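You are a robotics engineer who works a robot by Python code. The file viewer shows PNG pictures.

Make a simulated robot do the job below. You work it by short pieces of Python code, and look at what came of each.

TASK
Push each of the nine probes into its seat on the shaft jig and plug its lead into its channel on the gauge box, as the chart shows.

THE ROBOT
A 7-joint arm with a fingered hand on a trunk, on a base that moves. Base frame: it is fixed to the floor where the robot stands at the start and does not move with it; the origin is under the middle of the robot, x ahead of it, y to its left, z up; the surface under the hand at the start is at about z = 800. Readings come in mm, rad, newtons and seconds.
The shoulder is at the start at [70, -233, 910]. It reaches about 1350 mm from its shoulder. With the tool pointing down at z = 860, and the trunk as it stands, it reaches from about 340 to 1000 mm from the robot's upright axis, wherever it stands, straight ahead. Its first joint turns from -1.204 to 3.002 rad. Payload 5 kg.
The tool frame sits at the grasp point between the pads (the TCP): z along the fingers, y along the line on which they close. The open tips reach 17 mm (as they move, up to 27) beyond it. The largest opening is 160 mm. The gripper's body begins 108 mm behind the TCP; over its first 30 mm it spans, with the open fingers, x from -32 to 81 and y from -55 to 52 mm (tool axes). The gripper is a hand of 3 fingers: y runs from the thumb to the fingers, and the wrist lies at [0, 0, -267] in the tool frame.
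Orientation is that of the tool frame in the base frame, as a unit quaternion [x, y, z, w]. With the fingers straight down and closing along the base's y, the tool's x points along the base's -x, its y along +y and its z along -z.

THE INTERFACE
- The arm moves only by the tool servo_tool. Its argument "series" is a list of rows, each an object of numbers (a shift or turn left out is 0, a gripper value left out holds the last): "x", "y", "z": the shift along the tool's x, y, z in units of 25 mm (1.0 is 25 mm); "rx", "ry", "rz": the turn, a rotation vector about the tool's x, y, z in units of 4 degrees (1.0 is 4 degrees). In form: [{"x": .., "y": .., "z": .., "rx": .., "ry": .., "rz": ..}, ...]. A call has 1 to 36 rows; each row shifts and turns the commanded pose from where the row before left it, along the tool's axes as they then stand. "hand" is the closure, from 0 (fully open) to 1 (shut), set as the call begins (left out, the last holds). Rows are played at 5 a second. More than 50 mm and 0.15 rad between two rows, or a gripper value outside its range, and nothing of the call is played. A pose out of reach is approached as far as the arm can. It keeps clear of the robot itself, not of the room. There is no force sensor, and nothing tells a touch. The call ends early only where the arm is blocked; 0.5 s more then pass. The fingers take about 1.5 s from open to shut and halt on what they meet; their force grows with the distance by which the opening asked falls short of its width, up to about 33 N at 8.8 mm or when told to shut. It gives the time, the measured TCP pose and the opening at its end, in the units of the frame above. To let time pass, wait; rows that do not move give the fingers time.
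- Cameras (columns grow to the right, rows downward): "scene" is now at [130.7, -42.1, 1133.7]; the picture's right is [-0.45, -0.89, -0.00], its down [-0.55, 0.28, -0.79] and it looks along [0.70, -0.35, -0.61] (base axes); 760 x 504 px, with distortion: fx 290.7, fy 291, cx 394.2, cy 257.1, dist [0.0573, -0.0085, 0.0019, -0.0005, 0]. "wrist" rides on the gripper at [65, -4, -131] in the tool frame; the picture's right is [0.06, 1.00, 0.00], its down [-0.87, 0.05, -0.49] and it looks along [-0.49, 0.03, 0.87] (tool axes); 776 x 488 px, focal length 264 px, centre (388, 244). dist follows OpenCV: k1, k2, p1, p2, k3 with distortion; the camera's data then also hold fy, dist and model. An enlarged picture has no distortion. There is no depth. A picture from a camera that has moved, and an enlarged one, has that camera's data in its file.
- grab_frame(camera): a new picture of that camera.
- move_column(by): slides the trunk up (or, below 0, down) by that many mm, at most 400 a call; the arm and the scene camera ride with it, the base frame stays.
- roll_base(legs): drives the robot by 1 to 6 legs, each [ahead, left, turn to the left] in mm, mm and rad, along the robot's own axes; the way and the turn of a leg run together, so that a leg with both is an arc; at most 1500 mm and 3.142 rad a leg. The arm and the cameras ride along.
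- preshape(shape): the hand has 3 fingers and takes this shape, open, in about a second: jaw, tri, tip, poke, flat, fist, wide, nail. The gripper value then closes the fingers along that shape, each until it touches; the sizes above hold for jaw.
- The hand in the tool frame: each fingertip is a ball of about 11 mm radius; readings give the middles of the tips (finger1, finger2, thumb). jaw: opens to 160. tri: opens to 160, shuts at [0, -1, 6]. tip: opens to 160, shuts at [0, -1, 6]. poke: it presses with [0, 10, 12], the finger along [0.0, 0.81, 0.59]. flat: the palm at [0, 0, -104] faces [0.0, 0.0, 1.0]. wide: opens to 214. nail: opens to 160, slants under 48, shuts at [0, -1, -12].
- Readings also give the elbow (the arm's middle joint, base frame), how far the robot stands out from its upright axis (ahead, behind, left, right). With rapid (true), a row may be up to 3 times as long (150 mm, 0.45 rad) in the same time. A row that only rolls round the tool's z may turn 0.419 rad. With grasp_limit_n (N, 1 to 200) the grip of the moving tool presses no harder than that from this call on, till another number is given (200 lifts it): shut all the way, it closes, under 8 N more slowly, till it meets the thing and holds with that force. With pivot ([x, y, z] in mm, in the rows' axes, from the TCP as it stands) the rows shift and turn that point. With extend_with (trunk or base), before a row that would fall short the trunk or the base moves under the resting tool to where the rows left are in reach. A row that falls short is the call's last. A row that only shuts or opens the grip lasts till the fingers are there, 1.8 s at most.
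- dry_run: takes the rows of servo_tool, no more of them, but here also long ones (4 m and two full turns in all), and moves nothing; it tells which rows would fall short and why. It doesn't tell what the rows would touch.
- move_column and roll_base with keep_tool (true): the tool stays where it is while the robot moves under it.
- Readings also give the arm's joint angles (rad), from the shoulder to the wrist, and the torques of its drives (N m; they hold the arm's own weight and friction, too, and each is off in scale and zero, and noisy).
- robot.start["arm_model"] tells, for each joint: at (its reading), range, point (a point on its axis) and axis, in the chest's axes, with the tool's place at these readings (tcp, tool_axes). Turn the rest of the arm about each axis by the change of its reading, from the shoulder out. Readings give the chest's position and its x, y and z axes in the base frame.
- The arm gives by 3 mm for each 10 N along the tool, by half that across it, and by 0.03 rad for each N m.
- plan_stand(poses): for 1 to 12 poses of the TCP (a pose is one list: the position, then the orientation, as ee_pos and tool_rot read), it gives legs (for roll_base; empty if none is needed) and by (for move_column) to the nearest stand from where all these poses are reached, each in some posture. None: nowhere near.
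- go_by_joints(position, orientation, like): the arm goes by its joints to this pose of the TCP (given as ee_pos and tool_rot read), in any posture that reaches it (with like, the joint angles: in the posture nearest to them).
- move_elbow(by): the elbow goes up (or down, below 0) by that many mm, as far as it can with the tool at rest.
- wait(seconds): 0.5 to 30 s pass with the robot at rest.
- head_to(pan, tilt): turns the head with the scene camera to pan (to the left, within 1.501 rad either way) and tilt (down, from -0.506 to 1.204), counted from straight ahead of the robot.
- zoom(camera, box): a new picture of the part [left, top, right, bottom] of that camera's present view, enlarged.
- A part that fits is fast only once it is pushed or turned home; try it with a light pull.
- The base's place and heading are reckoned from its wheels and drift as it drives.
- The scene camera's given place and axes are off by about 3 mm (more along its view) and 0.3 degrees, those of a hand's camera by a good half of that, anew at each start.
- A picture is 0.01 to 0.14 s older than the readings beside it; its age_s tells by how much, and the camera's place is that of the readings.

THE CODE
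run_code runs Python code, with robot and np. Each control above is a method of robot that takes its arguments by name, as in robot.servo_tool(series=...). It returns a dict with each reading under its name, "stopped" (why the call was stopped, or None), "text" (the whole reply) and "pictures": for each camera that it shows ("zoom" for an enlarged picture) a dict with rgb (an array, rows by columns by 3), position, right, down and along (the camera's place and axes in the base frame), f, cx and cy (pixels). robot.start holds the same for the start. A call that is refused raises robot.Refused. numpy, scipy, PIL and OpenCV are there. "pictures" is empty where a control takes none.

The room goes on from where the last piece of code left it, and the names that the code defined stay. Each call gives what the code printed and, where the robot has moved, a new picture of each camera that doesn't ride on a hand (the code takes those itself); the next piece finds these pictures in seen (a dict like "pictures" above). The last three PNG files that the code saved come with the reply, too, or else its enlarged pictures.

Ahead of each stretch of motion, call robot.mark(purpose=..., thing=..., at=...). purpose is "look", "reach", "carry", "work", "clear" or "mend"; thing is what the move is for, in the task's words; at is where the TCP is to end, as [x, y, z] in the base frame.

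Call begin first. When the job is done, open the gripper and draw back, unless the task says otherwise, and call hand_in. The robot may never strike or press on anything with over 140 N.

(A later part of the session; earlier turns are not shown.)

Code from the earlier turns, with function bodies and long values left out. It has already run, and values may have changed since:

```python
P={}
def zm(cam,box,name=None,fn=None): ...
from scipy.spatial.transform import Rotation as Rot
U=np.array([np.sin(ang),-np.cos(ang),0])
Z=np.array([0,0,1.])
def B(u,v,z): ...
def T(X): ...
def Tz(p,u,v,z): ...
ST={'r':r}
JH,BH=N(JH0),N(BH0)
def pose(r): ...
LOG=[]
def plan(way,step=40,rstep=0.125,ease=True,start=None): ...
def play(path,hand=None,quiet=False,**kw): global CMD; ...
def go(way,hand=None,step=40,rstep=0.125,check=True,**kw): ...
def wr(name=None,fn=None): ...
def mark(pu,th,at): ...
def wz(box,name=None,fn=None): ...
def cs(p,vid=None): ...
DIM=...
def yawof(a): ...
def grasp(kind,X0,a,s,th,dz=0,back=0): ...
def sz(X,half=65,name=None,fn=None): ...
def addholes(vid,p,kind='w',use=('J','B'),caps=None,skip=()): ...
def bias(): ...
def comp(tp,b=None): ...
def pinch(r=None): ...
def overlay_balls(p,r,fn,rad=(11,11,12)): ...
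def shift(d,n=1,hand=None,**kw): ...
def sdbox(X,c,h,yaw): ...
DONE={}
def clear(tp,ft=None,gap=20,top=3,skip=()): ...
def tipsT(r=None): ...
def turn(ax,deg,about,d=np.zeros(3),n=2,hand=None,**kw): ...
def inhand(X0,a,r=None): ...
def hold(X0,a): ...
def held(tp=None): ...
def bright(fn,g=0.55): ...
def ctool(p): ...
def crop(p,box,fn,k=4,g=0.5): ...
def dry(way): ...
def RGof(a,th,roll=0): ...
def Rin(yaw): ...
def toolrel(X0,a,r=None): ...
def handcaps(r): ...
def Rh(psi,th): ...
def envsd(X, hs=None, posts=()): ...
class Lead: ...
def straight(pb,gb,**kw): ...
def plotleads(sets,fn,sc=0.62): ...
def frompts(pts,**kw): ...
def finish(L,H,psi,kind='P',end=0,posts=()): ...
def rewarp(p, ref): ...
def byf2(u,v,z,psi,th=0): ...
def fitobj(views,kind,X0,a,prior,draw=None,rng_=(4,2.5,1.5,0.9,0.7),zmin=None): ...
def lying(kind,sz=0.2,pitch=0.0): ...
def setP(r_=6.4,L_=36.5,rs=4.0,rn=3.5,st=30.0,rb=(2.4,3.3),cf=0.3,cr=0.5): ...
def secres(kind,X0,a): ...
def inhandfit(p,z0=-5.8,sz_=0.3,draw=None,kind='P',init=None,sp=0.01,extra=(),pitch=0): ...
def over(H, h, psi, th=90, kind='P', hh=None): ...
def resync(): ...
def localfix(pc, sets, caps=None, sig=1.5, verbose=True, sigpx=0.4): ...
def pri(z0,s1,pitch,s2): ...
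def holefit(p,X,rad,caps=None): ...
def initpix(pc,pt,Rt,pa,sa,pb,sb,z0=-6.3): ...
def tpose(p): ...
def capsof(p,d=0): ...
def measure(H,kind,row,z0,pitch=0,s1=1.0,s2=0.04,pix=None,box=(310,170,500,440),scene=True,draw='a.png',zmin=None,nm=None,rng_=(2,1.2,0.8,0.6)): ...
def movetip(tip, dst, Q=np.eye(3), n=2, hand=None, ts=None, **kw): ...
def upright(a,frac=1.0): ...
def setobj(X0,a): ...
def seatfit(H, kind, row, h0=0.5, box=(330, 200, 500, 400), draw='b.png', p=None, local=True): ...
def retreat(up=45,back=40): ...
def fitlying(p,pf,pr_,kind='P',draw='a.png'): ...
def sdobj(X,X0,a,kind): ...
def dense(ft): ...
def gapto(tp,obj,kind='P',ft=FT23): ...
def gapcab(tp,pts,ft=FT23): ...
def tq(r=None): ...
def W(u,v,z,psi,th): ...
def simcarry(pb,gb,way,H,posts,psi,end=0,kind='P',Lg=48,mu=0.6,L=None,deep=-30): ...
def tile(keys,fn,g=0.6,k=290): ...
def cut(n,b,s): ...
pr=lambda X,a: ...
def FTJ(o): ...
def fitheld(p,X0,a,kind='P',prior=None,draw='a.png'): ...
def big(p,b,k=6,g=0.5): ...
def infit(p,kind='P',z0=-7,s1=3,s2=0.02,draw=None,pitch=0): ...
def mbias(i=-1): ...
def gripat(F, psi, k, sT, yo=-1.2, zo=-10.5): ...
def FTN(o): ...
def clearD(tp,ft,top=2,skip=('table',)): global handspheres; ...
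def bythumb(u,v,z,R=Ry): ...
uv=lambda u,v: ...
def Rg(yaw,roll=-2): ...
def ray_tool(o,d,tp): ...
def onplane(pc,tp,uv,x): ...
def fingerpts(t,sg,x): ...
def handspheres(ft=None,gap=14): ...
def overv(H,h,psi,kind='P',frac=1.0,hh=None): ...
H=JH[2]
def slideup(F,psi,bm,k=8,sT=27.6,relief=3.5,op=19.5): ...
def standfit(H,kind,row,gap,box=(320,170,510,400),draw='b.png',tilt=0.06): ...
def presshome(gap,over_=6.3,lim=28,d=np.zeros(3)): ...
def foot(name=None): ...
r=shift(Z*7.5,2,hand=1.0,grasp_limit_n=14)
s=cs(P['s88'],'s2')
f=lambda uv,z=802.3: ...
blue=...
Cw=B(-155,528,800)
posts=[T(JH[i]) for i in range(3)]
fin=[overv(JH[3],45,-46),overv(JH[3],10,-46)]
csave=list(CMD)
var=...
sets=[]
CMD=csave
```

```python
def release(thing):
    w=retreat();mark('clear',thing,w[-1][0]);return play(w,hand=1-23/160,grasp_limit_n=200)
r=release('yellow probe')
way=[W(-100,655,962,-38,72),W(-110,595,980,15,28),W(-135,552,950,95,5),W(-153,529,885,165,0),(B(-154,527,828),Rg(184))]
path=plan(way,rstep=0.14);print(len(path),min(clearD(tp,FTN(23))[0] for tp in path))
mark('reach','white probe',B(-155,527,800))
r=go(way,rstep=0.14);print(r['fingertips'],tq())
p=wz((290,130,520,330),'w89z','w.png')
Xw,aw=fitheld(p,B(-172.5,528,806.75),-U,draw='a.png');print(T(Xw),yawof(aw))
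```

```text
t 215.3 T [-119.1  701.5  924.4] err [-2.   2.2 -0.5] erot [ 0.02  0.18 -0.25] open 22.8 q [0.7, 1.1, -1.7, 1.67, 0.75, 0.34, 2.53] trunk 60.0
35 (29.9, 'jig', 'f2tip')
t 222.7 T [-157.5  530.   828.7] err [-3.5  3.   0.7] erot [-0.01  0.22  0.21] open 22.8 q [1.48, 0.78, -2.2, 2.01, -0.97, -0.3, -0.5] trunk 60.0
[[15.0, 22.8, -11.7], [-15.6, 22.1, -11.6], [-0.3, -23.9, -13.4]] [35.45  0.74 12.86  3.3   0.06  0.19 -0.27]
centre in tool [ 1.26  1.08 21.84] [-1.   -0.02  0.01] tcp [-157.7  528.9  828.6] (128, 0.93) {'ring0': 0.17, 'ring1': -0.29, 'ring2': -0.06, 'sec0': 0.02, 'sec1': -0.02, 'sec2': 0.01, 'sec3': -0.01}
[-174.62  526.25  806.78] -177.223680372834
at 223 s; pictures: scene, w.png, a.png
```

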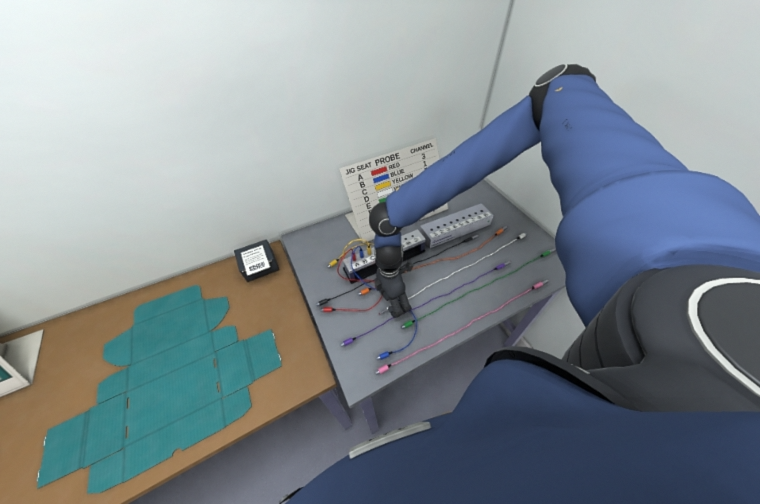

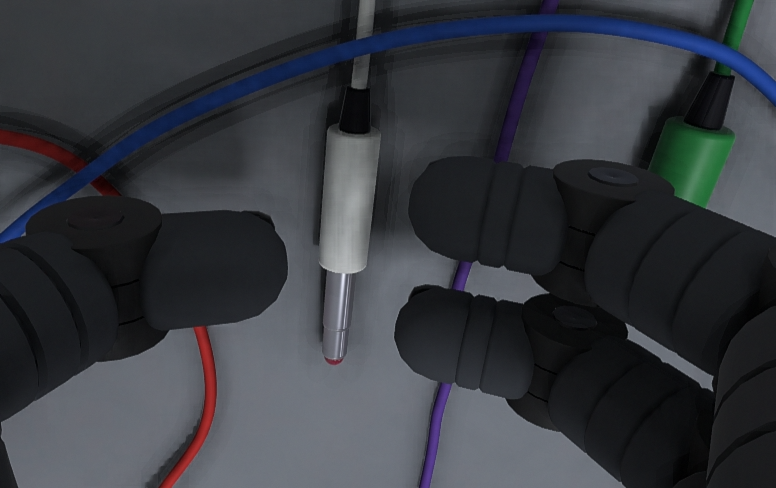

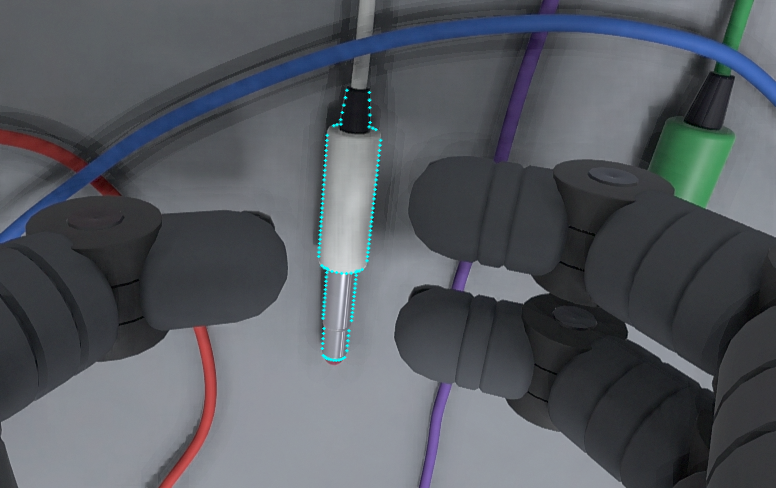

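```python
def descend(X0,a,p,kind='P',k=6,xc=None,yc=-0.8,zt=799.2,roll=-2):
    # from the hover where picture p was taken, down to the bench with the thing's middle at (xc,yc) in the tool frame
    L=DIM[kind]['L'];R=Rg(yawof(a)+k,roll);xc=17.6*np.tan(np.radians(k))-0.2 if xc is None else xc
    C=X0-a*L/2;pos=C-R@np.array([xc,yc,0]);pt,Rt=tpose(p);pr_,Rr=pose(ST['r']);p0,R0=CMD
    d=pos-pt;d[2]=zt-(pt[2]+pr_[2])/2;rv=Rot.from_matrix(R@Rt.T).as_rotvec();print('descend',T(d).round(1),np.degrees(T(rv)).round(1))
    return play([(p0+np.r_[d[:2]*u,d[2]*t],Rot.from_rotvec(rv*u).as_matrix()@R0) for t,u in((0.3,0.5),(0.65,0.9),(0.9,1),(1,1))])
def grip(X0,a,kind='P',lim=15,xc=None,k=6,nm='g',tol=1.5):
    p=wz((310,140,500,330),nm+'a');X0,a=fitheld(p,X0,a,kind,draw=None);c=ST['h'][0]-ST['h'][1]*DIM[kind]['L']/2
    xc=17.6*np.tan(np.radians(k))-0.2 if xc is None else xc
    p0,R_=CMD;dx=c[0]-xc;d=R_[:,0]*dx if abs(dx)>tol else 0*Z
    r=play([(p0+d-Z*0.5,R_)]*2,hand=1.0,grasp_limit_n=lim);print(r['fingertips'],tq())
    p=wz((310,140,500,330),nm+'b');pt,Rt=tpose(p);C=X0-a*DIM[kind]['L']/2;C=C+Rt[:,1]*(-1.2-(C-pt)@Rt[:,1])
    return fitheld(p,C+a*DIM[kind]['L']/2,a,kind,draw=None)
def lift(kind='P',nm='g',h=24,z0=-6.5,d=np.zeros(3)):
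    r=shift(Z*h+d,int(round(h/8)));print(r['fingertips'],tq());p=wz((310,140,500,330),nm+'c');out=infit(p,kind,s1=0.5,z0=z0,s2=0.04,draw='b.png');tile([nm+'a',nm+'b'],'a.png');return out
r=descend(Xw,aw,p);print(tq(),tipsT())
Xw,aw=grip(Xw,aw,nm='w90')
mark('carry','white probe to seat D',JH[3]+Z*18)
Xw,aw=lift(nm='w90',d=-U*6)
```

```text
descend [ -0.2  -2.8 -29.4] [ 0.  -0.3  4.7]
t 223.8 T [-157.5  525.8  799.2] err [-3.2  1.6  0.6] erot [-0.21  0.13 -0.36] open 22.9 q [1.4, 0.78, -2.15, 1.97, -0.98, -0.34, -0.6] trunk 60.0
[33.43  2.62 11.73  3.08 -0.26  0.18 -0.26] [[-139.4, 505.9, 811.8], [-169.8, 502.1, 811.6], [-161.3, 549.9, 811.7]]
centre in tool [ 1.7  -0.94 -7.38] [-0.99 -0.1  -0.01] tcp [-155.7  526.2  799.4] (126, 0.94) {'ring0': 0.1, 'ring1': -0.23, 'ring2': -0.24, 'sec0': -0.01, 'sec1': -0.07, 'sec2': -0.01, 'sec3': -0.12}
t 225.3 T [-156.7  525.3  798. ] err [-2.4  1.1 -0.1] erot [-0.21  0.13 -0.29] open 6.7 q [1.4, 0.78, -2.15, 1.97, -0.98, -0.34, -0.6] trunk 60.0
[[14.9, 12.8, -11.6], [-14.8, 13.3, -11.5], [0.3, -16.4, -14.0]] [35.16  2.2  13.19  4.27 -0.12  0.24 -0.18]
centre in tool [ 1.3  -1.19 -8.65] [-1.   -0.02 -0.  ] tcp [-156.3  525.7  798.1] (84, 0.99) {'ring0': 0.17, 'ring1': -0.19, 'ring2': -0.18, 'sec0': 0.01, 'sec1': -0.13, 'sec2': -0.0, 'sec3': -0.2}
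t 226.2 T [-164.2  526.5  822.3] err [-4.   2.3  0.2] erot [-0.15  0.23 -0.36] open 6.0 q [1.43, 0.78, -2.13, 2.0, -1.02, -0.33, -0.57] trunk 60.0
[[14.9, 12.8, -11.6], [-14.8, 13.3, -11.5], [0.3, -16.4, -14.0]] [35.66  1.19 13.07  2.85 -0.02  0.35 -0.26]
centre in tool [ 0.17 -1.25 -6.59] [-1.   -0.02 -0.  ] (84, 0.95) {'ring0': 0.04, 'ring1': -0.59, 'ring2': -0.05, 'sec0': 0.06, 'sec1': -0.07, 'sec2': 0.0, 'sec3': 0.1} px [334.2 242. ]
at 226 s; pictures: scene, b.png, a.png
```

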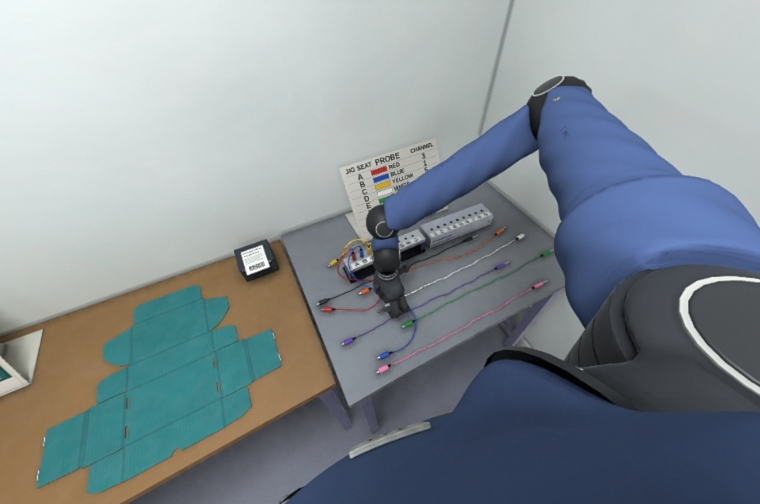

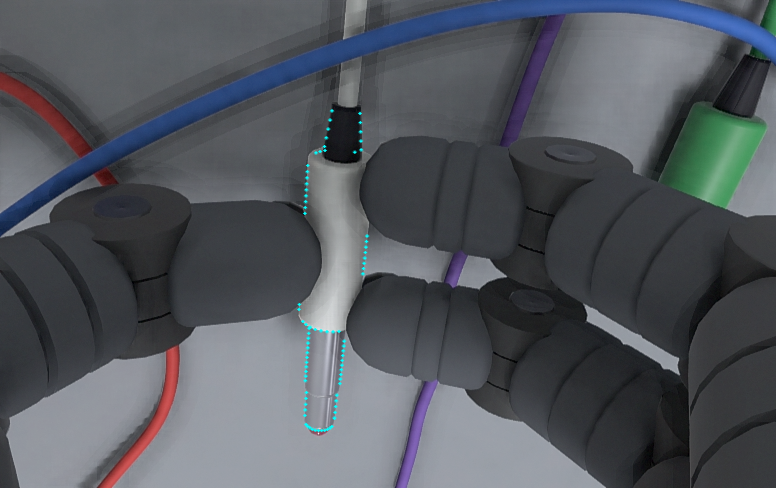

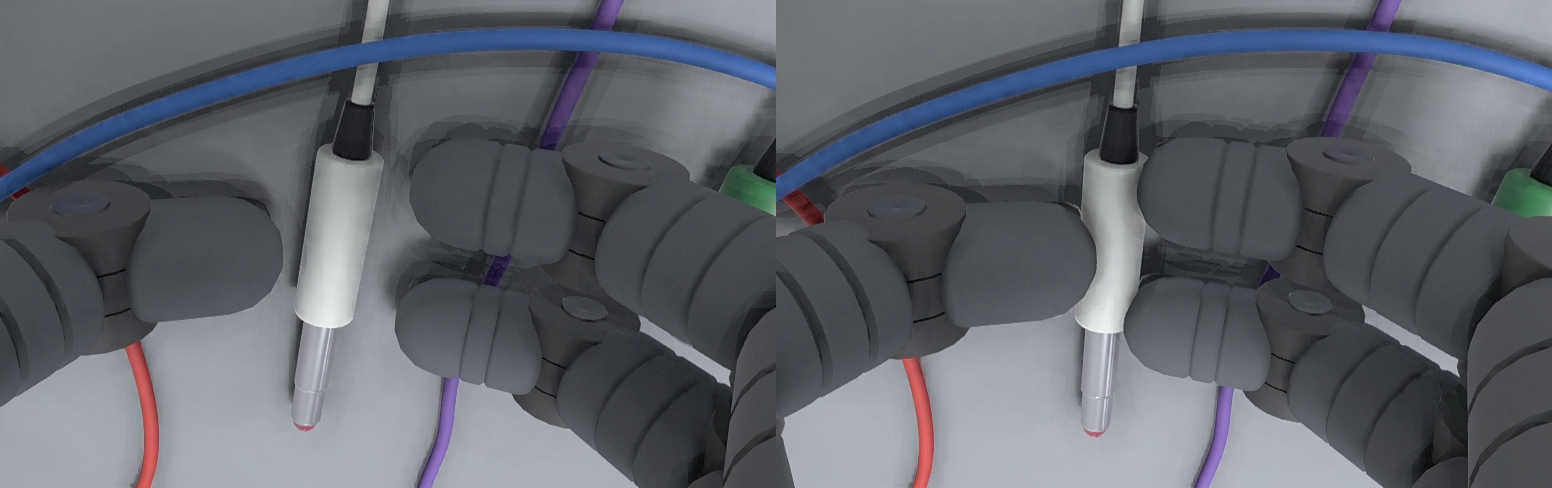

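```python
ftg=ST['r']['fingertips'];H=JH[3]
fin=[overv(H,42,-46),overv(H,10,-46)]
way=[W(-230,526,860,165,0),W(-285,535,945,115,0),W(-288,570,1025,62,3),W(-235,630,1025,8,28),W(-165,690,997,-32,68)]+fin
path=plan(way,rstep=0.147);print(len(path),min(clearD(tp,ftg)[0] for tp in path))
X0_,a_=held();pb=T(X0_-a_*46.5);sets=[]
for Lg in(44,54):
    L,X1=simcarry(pb,(pb[0]+559,553,807),way,H,posts,-46,Lg=Lg);sets.append([(np.c_[blue,np.full(len(blue),803)],'blue'),(X1,(220,220,220)),(L.X,(120,120,120))]);print(L.X[-2].round())
plotleads(sets,'a.png')
```

```text
35 (16.7, 'C', 'thtip')
[145. 537. 806.]
[139. 535. 806.]
at 226 s; pictures: a.png
```

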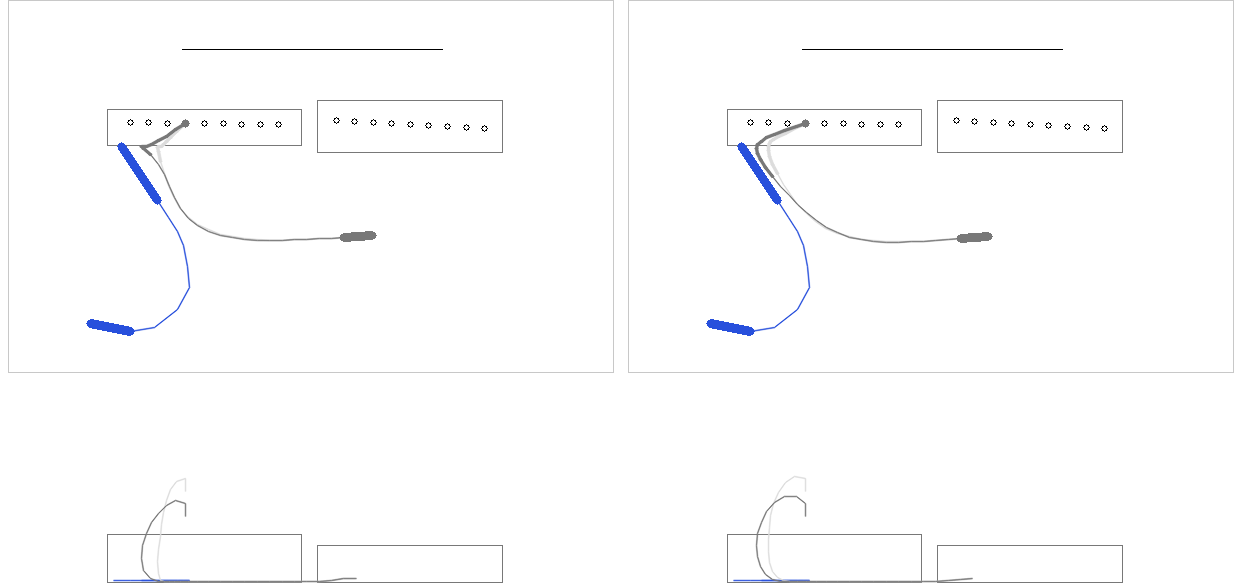

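```python
r=go(way,rstep=0.147);print(r['fingertips'])
p=wr('w91f','w.png');p=zm('scene',[310,225,490,385],'s91','s.png')
if r['opening']>2:
    X1,a1=measure(H,'P',JH[3:8],-6.6,nm='w91')
```

```text
t 233.8 T [-114.7  728.5  941.5] err [-0.9  1.8  2.3] erot [-0.26  0.42 -0.27] open 5.8 q [0.67, 1.1, -1.6, 1.65, 0.67, 0.37, 2.66] trunk 60.0
[[14.9, 12.4, -11.5], [-14.8, 13.3, -11.5], [0.3, -16.4, -14.0]]
holes 3 cam shift [0.82 0.33 0.6 ] res px 0.17 rad [4.65 4.44 4.39]
holes 3 cam shift [ 0.09  0.08 -0.  ] res px 0.13 rad [4.23 4.26 4.43]
(84, 0.92) tool [-16.97  -1.54  -7.29] [-1.   -0.02 -0.02] tip-hole [-0.12  0.46 12.34] axis [ 0.01 -0.01 -1.  ] {'ring0': 0.02, 'ring1': -0.08, 'ring2': 0.02, 'sec0': -0.04, 'sec1': -0.08, 'sec2': -0.14, 'sec3': 0.07}
(133, 0.83) tool [-16.82  -1.53  -7.51] [-1.   -0.02 -0.02] tip-hole [-0.08  0.4  12.5 ] axis [ 0.01 -0.01 -1.  ] {'ring0': -0.0, 'ring1': -0.05, 'ring2': 0.07, 'sec0': -0.06, 'sec1': -0.08, 'sec2': -0.14, 'sec3': 0.06}
at 234 s; pictures: scene, w.png, s.png, a.png
```

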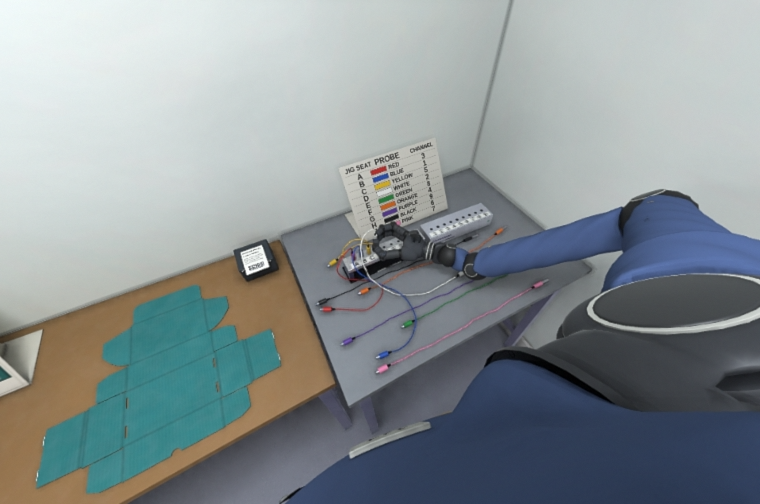

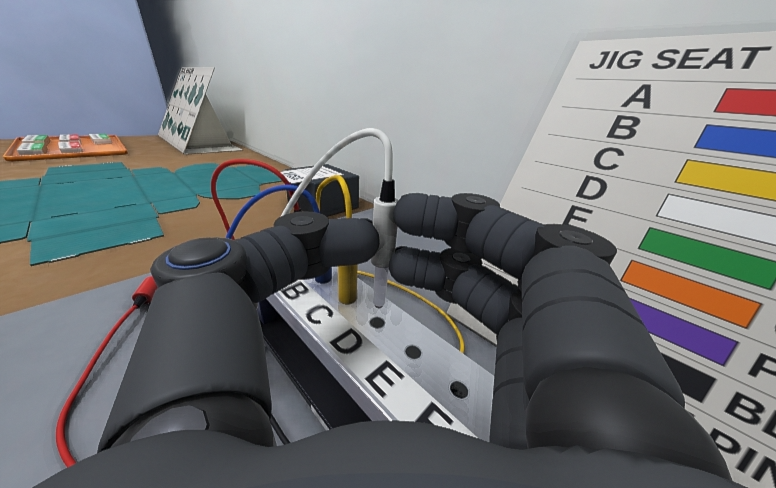

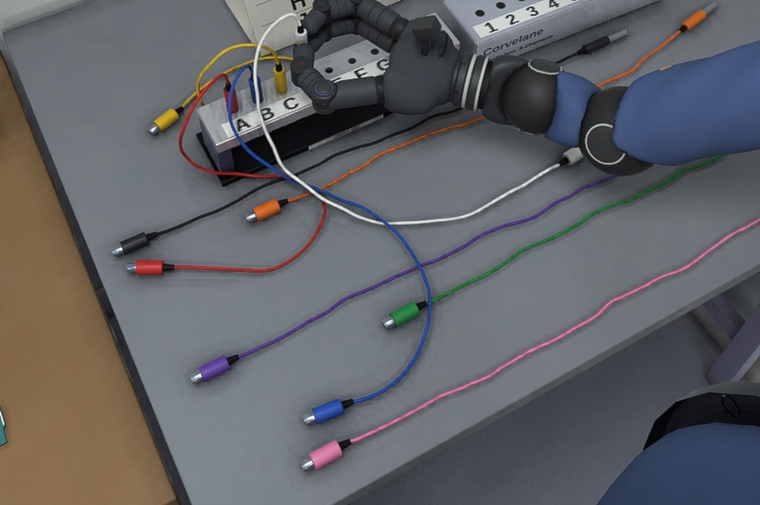

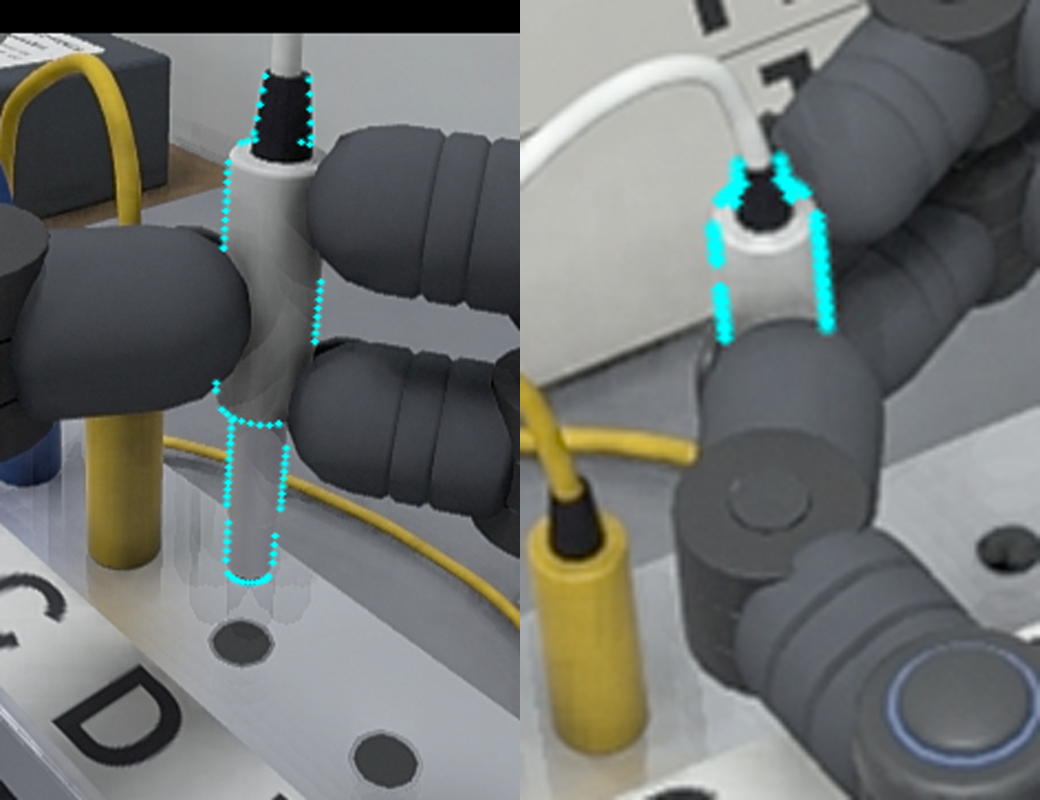

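```python
def stage1(H,row,X1,a1,thing,kind='P',z0=-6.8,pitch=-0.01,maxd=21):
    T_=DIM[kind]['tip'];tip=X1+a1*T_
    r=movetip(tip,H+Z*2.3,upright(a1,0.6),n=2 if tip[2]-H[2]<14 else 3)
    X1,a1=measure(H,kind,row,z0,pitch=pitch);tip=X1+a1*T_;d=H-tip;h0=-d[2];d[2]=0
    assert np.linalg.norm(d)<2.0 and np.linalg.norm(a1[:2])<0.035,'off'
    bm=mbias(-1);dd=maxd
    while clearD((ST['tp'][0]-Z*(h0+dd),ST['tp'][1]),r['fingertips'])[0][0]<0.8: dd-=0.5
    print('depth',dd,tq());mark('work',thing,ST['tp'][0]-Z*(h0+dd))
    p0,R_=CMD;zs=[1,h0+3,h0+8,h0+12.5];zs+=list(np.linspace(h0+12.5,h0+dd+1.5,3)[1:])
    r=play([(p0+d-Z*z_,R_) for z_ in zs],hand=1.0,grasp_limit_n=20);print(tq(),r['fingertips'])
    X1,a1=seatfit(H,kind,row,h0=T_-dd+1,draw='b.png');return X1,bm
row=JH[4:8]
X1,bm=stage1(H,row,X1,a1,'push white probe into seat D')
assert X1[2]-H[2]<18.5
r=slideup(H+Z*(X1[2]-H[2]),-46,bm)
X1,a1=standfit(H,'P',row,X1[2]-H[2])
```

```text
t 235.0 T [-115.   727.1  929.4] err [-1.5  1.1  0.3] erot [-0.06  0.37 -0.18] open 5.7 q [0.67, 1.08, -1.62, 1.62, 0.71, 0.38, 2.67] trunk 60.0
holes 2 cam shift [-0.41 -0.18  0.5 ] res px 0.06 rad [4.4  4.28]
holes 2 cam shift [-0.    0.04  0.  ] res px 0.08 rad [3.99 4.03]
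(84, 0.9) tool [-16.95  -1.55  -6.95] [-1.   -0.02 -0.  ] tip-hole [-1.93  0.54  1.25] axis [-0.01  0.01 -1.  ] {'ring0': 0.13, 'ring1': -0.21, 'ring2': -0.03, 'sec0': -0.05, 'sec1': -0.12, 'sec2': -0.03, 'sec3': 0.08}
(137, 0.88) tool [-16.83  -1.55  -7.03] [-1.   -0.02 -0.01] tip-hole [-1.74  0.34  1.37] axis [-0.01  0.01 -1.  ] {'ring0': 0.22, 'ring1': -0.19, 'ring2': -0.1, 'sec0': -0.05, 'sec1': -0.14, 'sec2': -0.03, 'sec3': 0.06}
depth 19.5 [23.43 26.6  14.34  5.62  3.57  1.02 -0.28]
t 236.6 T [-113.8  726.1  907.7] err [-2.   0.5  1. ] erot [ 0.06  0.34 -0.25] open 4.2 q [0.65, 1.06, -1.61, 1.58, 0.73, 0.41, 2.67] trunk 60.0
[18.56 26.27  9.48  3.55  1.25  0.41 -0.3 ] [[14.9, 12.4, -11.5], [-15.2, 11.3, -11.7], [0.3, -16.4, -14.0]]
holes 2 cam shift [ 0.31 -0.74  0.11] res px 0.13 rad [4.48 4.43]
gap [-0.11 -0.1  13.04] [ 0.01  0.01 -1.  ] (32, 0.56) {'ring0': 0.02, 'sec0': 0.08}
slide [-2.8  3.  12.1] [(5.3, 'C', 'thtip'), (17.6, 'jig', 'f2tip')]
t 238.5 T [-116.   729.8  919.4] err [-1.5  1.2  0.6] erot [-0.13  0.35 -0.35] open 18.2 q [0.68, 1.07, -1.62, 1.61, 0.7, 0.38, 2.55] trunk 60.0
holes 2 cam shift [-1.66 -0.38 -0.48] res px 0.11 rad [4.31 4.3 ]
gap [-0.21 -0.32 13.48] axis [ 0.01  0.01 -1.  ] (149, 0.87) in tool at x=0 [ 0.  -1.3 -9.5] sT 26.6 [-0.99 -0.12  0.01]
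at 239 s; pictures: scene, a.png, b.png
```

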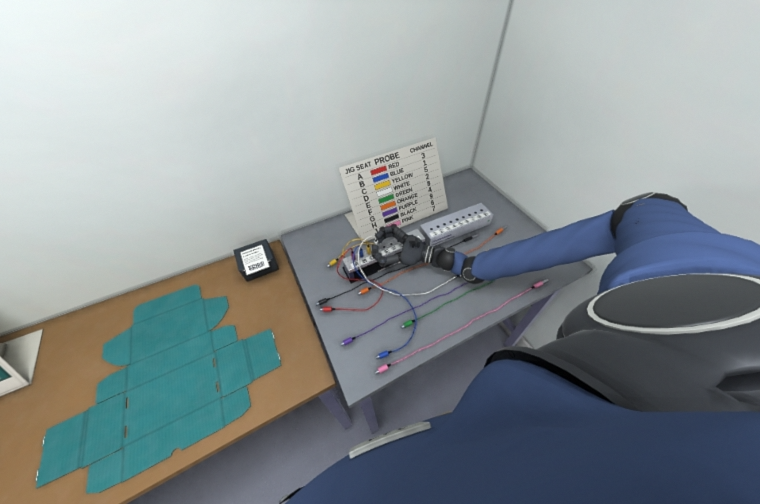

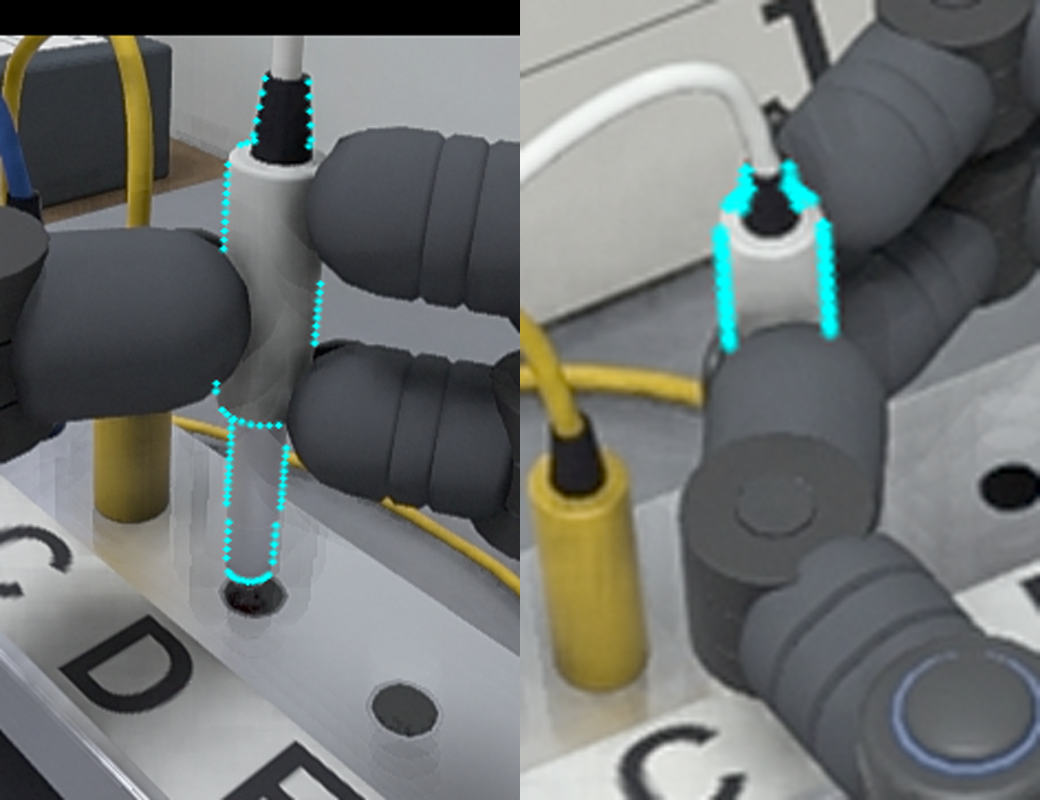

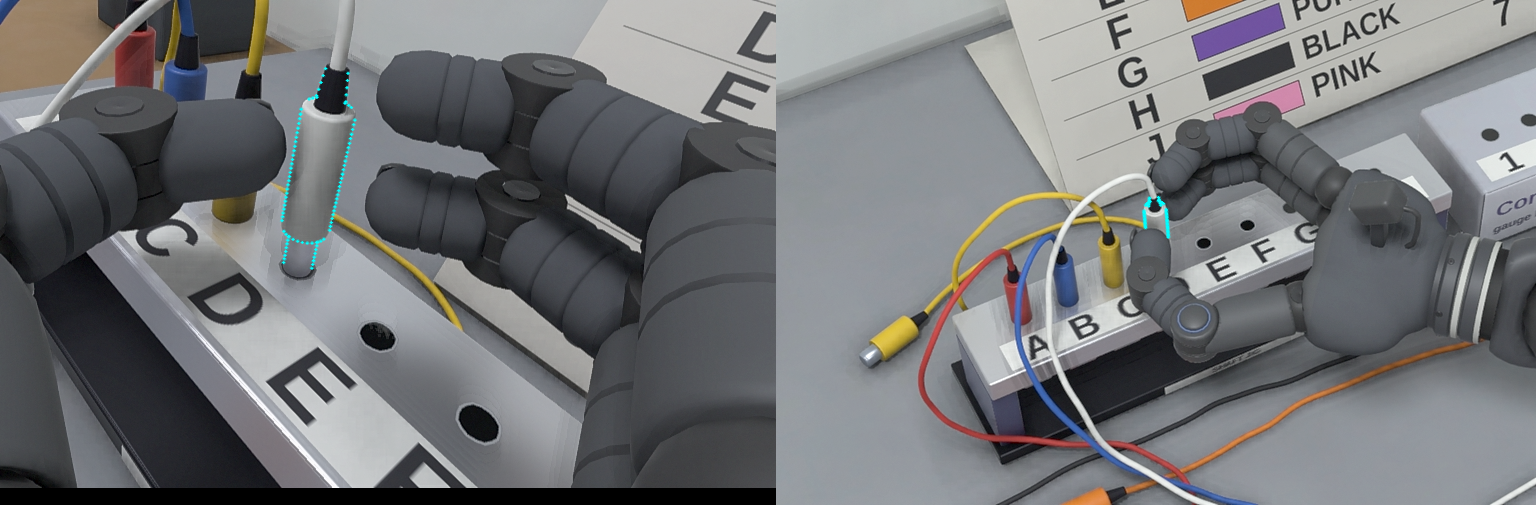

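```python
print(tq());r=presshome(13.5,over_=7,lim=200,d=Z*1.2+CMD[1][:,2]*0.8)
X1,a1=seatfit(H,'P',row,h0=0.3,box=(330,200,500,400));foot('w92b')
```

```text
[23.73 27.02 13.37  5.74  3.32  0.86 -0.28]
t 240.4 T [-116.9  731.9  903.1] err [-1.8  2.7  3.6] erot [-0.05  0.39 -0.48] open 5.5 q [0.67, 1.04, -1.63, 1.57, 0.71, 0.39, 2.56] trunk 60.0
[19.61 24.63  9.2   1.83  0.92 -0.07 -0.31] [[15.1, 12.4, -12.7], [-15.3, 10.9, -11.1], [-0.7, -16.3, -14.4]]
holes 2 cam shift [-0.35  0.14  0.49] res px 0.07 rad [4.27 4.38]
gap [-0.02 -0.02 -0.05] [ 0.01  0.   -1.  ] (43, 0.93) {'ring0': 0.04, 'sec0': -0.08}
at 240 s; pictures: scene, b.png, a.png
```

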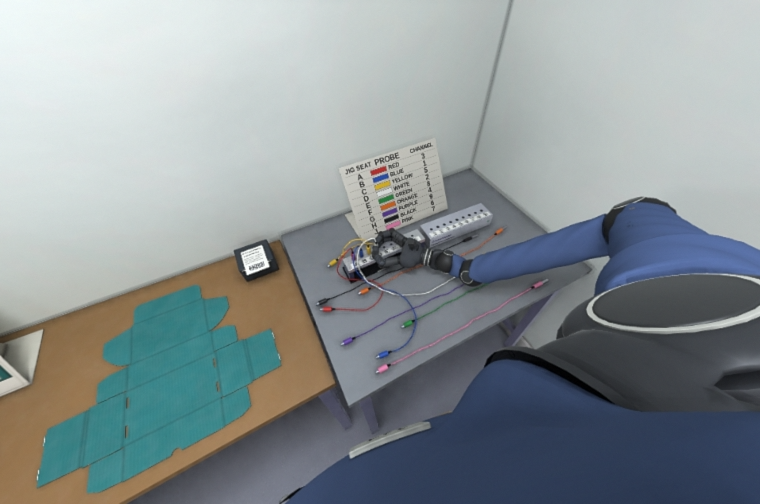

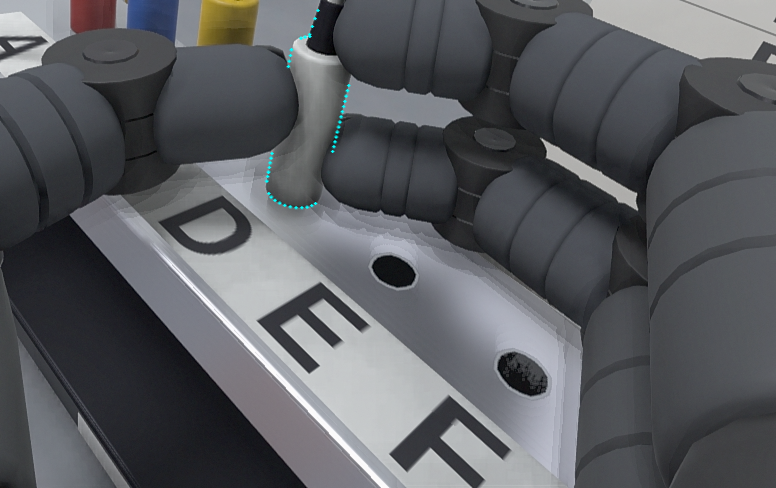

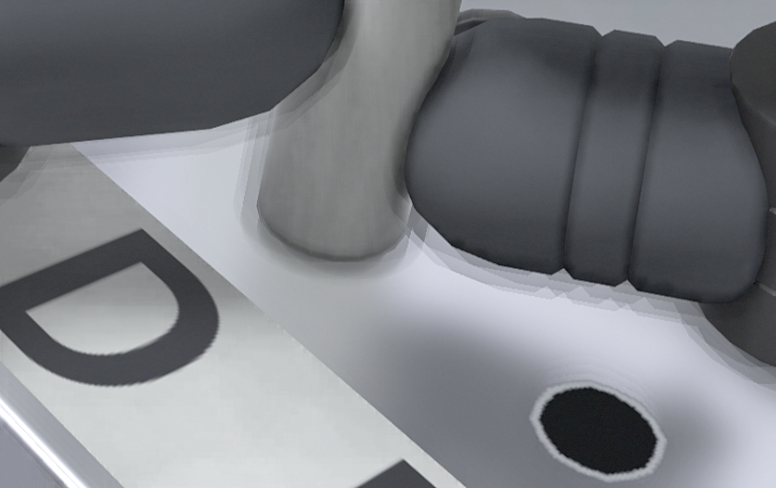

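```python
def final(H,row,kind='P',extra=2.2,up=5.5):
    p0,R_=CMD;r=play([(p0-Z*extra,R_),(p0-Z*extra,R_)]);print(tq());seatfit(H,kind,row,h0=0.0,draw=None)
    r=play([(p0+Z*up*0.4,R_),(p0+Z*up,R_)],hand=1.0,grasp_limit_n=14);print(tq());X1,a1=seatfit(H,kind,row,h0=0.0,draw='b.png');return X1
X1=final(H,row);DONE['D']=(H.copy(),'P')
p=zm('scene',[470,215,600,301],'s93','s.png')
```

```text
t 241.0 T [-116.8  732.3  902.7] err [-1.7  3.1  5.4] erot [-0.1   0.45 -0.25] open 5.5 q [0.66, 1.04, -1.63, 1.57, 0.71, 0.39, 2.56] trunk 60.0
[17.3  24.94  7.93 -0.95 -0.71 -1.33 -0.32]
holes 2 cam shift [-0.29  0.21  0.41] res px 0.08 rad [4.26 4.35]
gap [ 0.01  0.01 -0.32] [ 0. -0. -1.] (44, 0.91) {'ring0': 0.05, 'sec0': -0.09}
t 242.0 T [-114.8  731.7  903. ] err [ 0.3  2.5 -2. ] erot [-0.06  0.39 -0.33] open 4.6 q [0.66, 1.05, -1.63, 1.57, 0.71, 0.39, 2.56] trunk 60.0
[27.14 26.61 17.12  6.07  5.28  1.36 -0.24]
holes 2 cam shift [-1.52 -0.13  0.28] res px 0.05 rad [4.28 4.41]
gap [ 0.02  0.01 -0.47] [-0. -0. -1.] (42, 0.9) {'ring0': 0.05, 'sec0': -0.09}
at 242 s; pictures: scene, b.png, s.png
```

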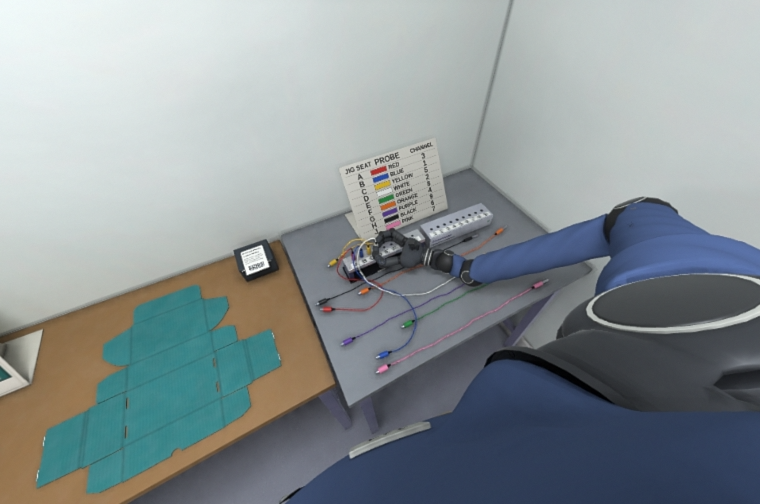

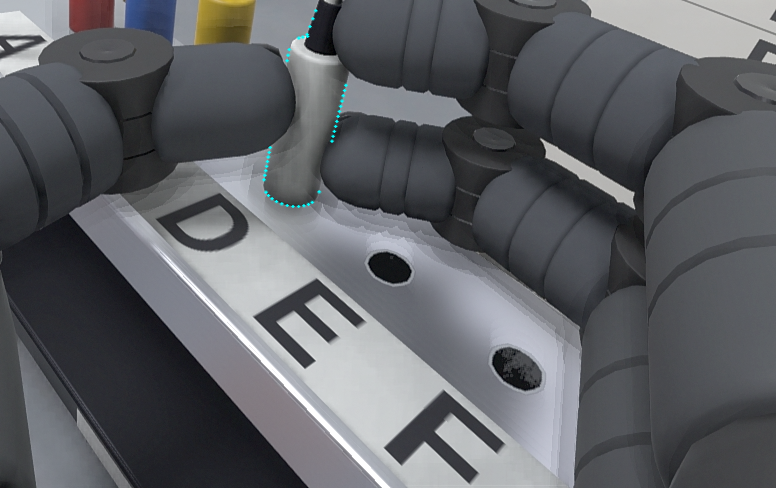

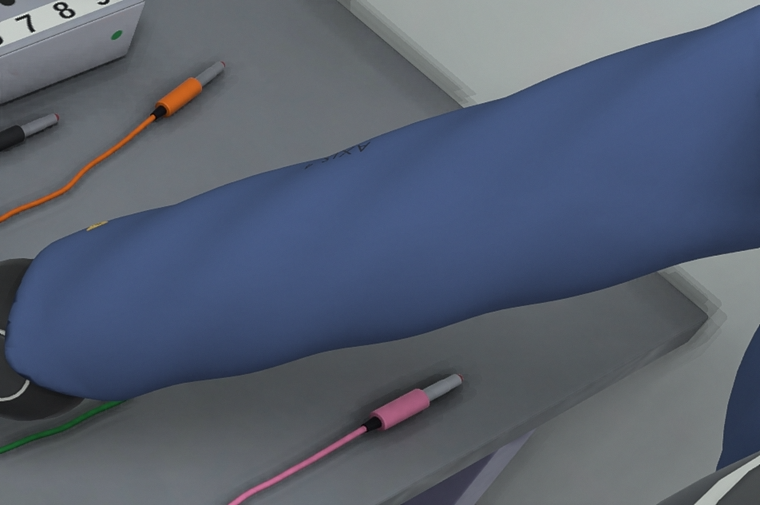

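```python
for i in [59,60,61,66,67,68,69]+list(range(len(LOG)-30,len(LOG),3)):
    r_=LOG[i][2];print(i,T(pose(r_)[0]).round(),'elbow',T(np.array(r_['elbow'])).round(),np.round(r_['joint angles'],2).tolist())
print(T(np.array(r['chest position'])))
s=cs(P['s58'],'s2');print(Tz(s,731,123,806.8),Tz(s,705,135,806.8))
```

```text
59 [-182.  701.  927.] elbow [ 249.  122. 1150.] [0.17, 0.96, -0.94, 1.74, 0.38, 0.36, 2.2]
60 [356. 386. 849.] elbow [ 369.   66. 1499.] [0.09, 1.63, -0.81, 1.74, -0.85, -0.06, 1.68]
61 [358. 395. 807.] elbow [ 371.   70. 1451.] [0.09, 1.54, -0.8, 1.67, -0.86, -0.1, 1.51]
66 [361. 405. 831.] elbow [ 370.   70. 1462.] [0.11, 1.56, -0.78, 1.68, -0.9, -0.08, 1.44]
67 [-174.  730.  939.] elbow [ 192.   76. 1078.] [0.0, 0.77, -0.41, 1.69, -0.23, 0.42, 2.17]
68 [ 58. 577. 939.] elbow [ 318.  239. 1354.] [0.91, 1.18, -1.14, 1.93, -1.46, -0.29, 2.42]
69 [ 54. 614. 844.] elbow [ 295.  288. 1343.] [1.01, 1.1, -1.43, 1.75, -1.25, -0.3, 1.92]
87 [-178.  731.  905.] elbow [ 259.  186. 1182.] [0.4, 0.98, -1.18, 1.62, 0.39, 0.44, 2.36]
90 [357. 863. 821.] elbow [ 102.  494. 1327.] [1.27, 0.6, -2.14, 0.26, -1.0, 0.57, 2.16]
93 [340. 842. 803.] elbow [ 147.  474. 1352.] [1.31, 0.7, -2.16, 0.51, -0.93, 0.51, 1.66]
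96 [340. 846. 823.] elbow [ 158.  468. 1372.] [1.35, 0.72, -2.16, 0.56, -0.94, 0.49, 1.59]
99 [-143.  727.  918.] elbow [ 265.  235. 1223.] [0.64, 1.01, -1.64, 1.6, 0.83, 0.32, 2.73]
102 [-145.  730.  905.] elbow [ 270.  250. 1239.] [0.72, 1.02, -1.71, 1.6, 0.75, 0.33, 2.54]
105 [-119.  701.  924.] elbow [ 292.  222. 1262.] [0.7, 1.1, -1.7, 1.67, 0.75, 0.34, 2.53]
108 [-157.  525.  798.] elbow [ 181.  455. 1400.] [1.4, 0.78, -2.15, 1.97, -0.98, -0.34, -0.6]
111 [-115.  727.  929.] elbow [ 286.  227. 1254.] [0.67, 1.08, -1.62, 1.62, 0.71, 0.38, 2.67]
114 [-117.  732.  903.] elbow [ 279.  232. 1241.] [0.67, 1.04, -1.63, 1.57, 0.71, 0.39, 2.56]
[-417.54  -22.89 1489.8 ]
[500.49 441.14 806.8 ] [460.69 442.94 806.8 ]
at 242 s; pictures: none, as the robot has not moved
```

```python
r=release('white probe')
way=[W(-20,640,960,-42,72),W(200,530,960,-22,30),W(420,455,890,-5,3),(B(480,441,828),Rg(-2))]
path=plan(way);print(len(path),min(clearD(tp,FTN(23))[0] for tp in path))
mark('reach','green probe',B(480,442,800))
r=go(way);print(r['fingertips'],tq())
p=wz((290,130,520,330),'w94z','w.png')
Xg,ag=fitheld(p,B(498,441.3,806.75),U,draw='a.png');print(T(Xg),yawof(ag))
```

```text
t 243.5 T [-88.  702.6 923.6] err [-0.8  2.1 -1.4] erot [-0.03  0.22 -0.51] open 23.0 q [0.67, 1.13, -1.65, 1.64, 0.73, 0.4, 2.56] trunk 60.0
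20 (29.7, 'jig', 'f2tip')
t 248.0 T [478.4 440.6 823.1] err [-1.6 -0.4 -4.9] erot [-0.2   0.6  -0.26] open 23.3 q [0.88, 1.5, -1.53, 1.36, -0.89, 0.09, 1.49] trunk 60.0
[[15.3, 22.2, -12.6], [-14.7, 22.6, -12.2], [-0.2, -23.3, -12.3]] [13.9  34.23 13.87 -3.63  0.17  0.2  -0.27]
centre in tool [-0.67  3.13 16.81] [-1.    0.04 -0.01] tcp [477.8 438.7 823.4] (128, 0.98) {'ring0': 0.04, 'ring1': 0.05, 'ring2': -0.07, 'sec0': -0.09, 'sec1': -0.08, 'sec2': -0.04, 'sec3': 0.05}
[496.68 442.36 806.66] -0.020204974535575116
at 248 s; pictures: scene, w.png, a.png
```

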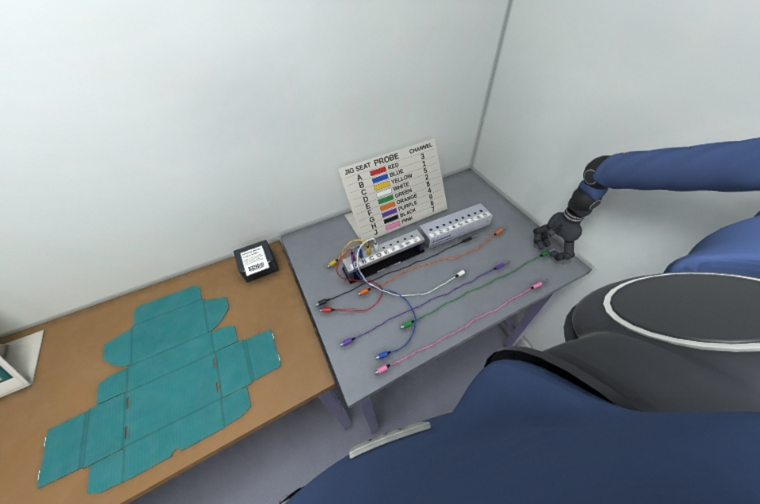

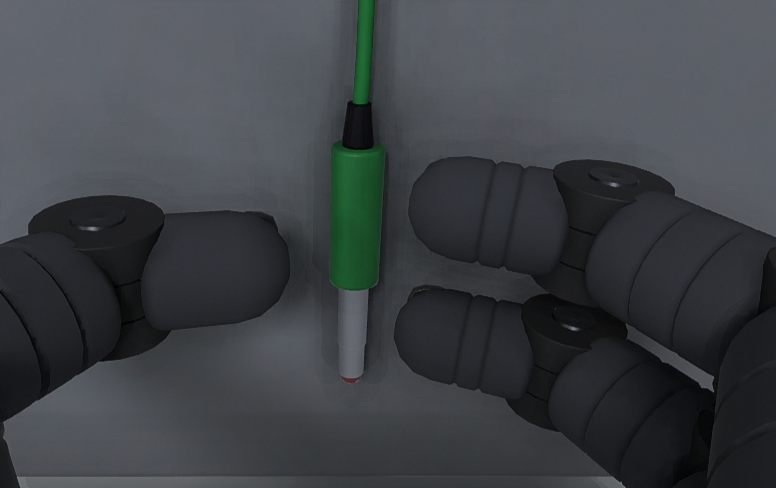

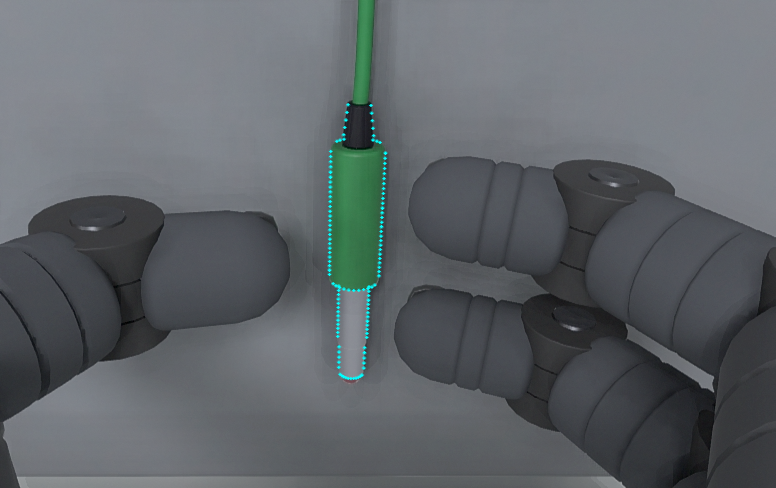

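```python
r=descend(Xg,ag,p,k=2,xc=-0.6,zt=799.5);print(tq(),tipsT())
Xg,ag=grip(Xg,ag,nm='w95',xc=-0.6)
mark('carry','green probe to seat E',JH[4]+Z*18)
Xg,ag=lift(nm='w95')
```

```text
descend [  0.    4.4 -23.7] [ 0.2 -0.5  4.1]
t 249.2 T [478.2 444.1 800.1] err [-1.8 -1.3 -4.2] erot [-0.16  0.72 -0.38] open 23.3 q [0.85, 1.47, -1.54, 1.33, -0.84, 0.09, 1.43] trunk 60.0
[14.94 35.7  14.54 -3.62  0.31  0.21 -0.21] [[462.3, 465.3, 813.6], [492.2, 466.7, 813.1], [479.2, 420.4, 811.5]]
centre in tool [-1.06 -1.71 -5.83] [-1.   -0.03 -0.  ] tcp [477.7 444.9 801. ] (126, 0.98) {'ring0': 0.04, 'ring1': -0.09, 'ring2': 0.08, 'sec0': -0.05, 'sec1': -0.01, 'sec2': 0.03, 'sec3': 0.04}
t 250.5 T [477.2 446.2 798.5] err [-2.8  0.8 -5.3] erot [-0.16  0.72 -0.38] open 7.4 q [0.85, 1.47, -1.54, 1.33, -0.84, 0.09, 1.43] trunk 60.0
[[14.9, 13.1, -11.8], [-14.3, 13.4, -11.9], [0.4, -14.2, -13.9]] [14.9  35.97 13.99 -4.14  0.24  0.17 -0.21]
centre in tool [-0.23 -0.74 -7.89] [-1.   -0.01  0.  ] tcp [476.8 445.8 798.8] (77, 0.97) {'ring0': 0.07, 'ring2': -0.11, 'sec0': -0.08, 'sec1': -0.03, 'sec2': 0.0, 'sec3': 0.03}
t 251.5 T [476.7 444.6 824. ] err [-3.3 -0.8 -3.8] erot [ 0.03  0.59 -0.38] open 5.0 q [0.87, 1.5, -1.52, 1.37, -0.88, 0.08, 1.43] trunk 60.0
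[[15.6, 11.9, -12.3], [-15.3, 11.5, -12.4], [0.4, -14.2, -13.9]] [14.89 34.66 14.34 -4.19  0.04  0.31 -0.25]
centre in tool [-0.74 -0.95 -6.49] [-1.   -0.01 -0.  ] (71, 0.97) {'ring0': 0.04, 'ring2': -0.0, 'sec0': -0.2, 'sec1': 0.02, 'sec2': 0.08, 'sec3': 0.14} px [335.5 245.8]
at 252 s; pictures: scene, b.png, a.png
```

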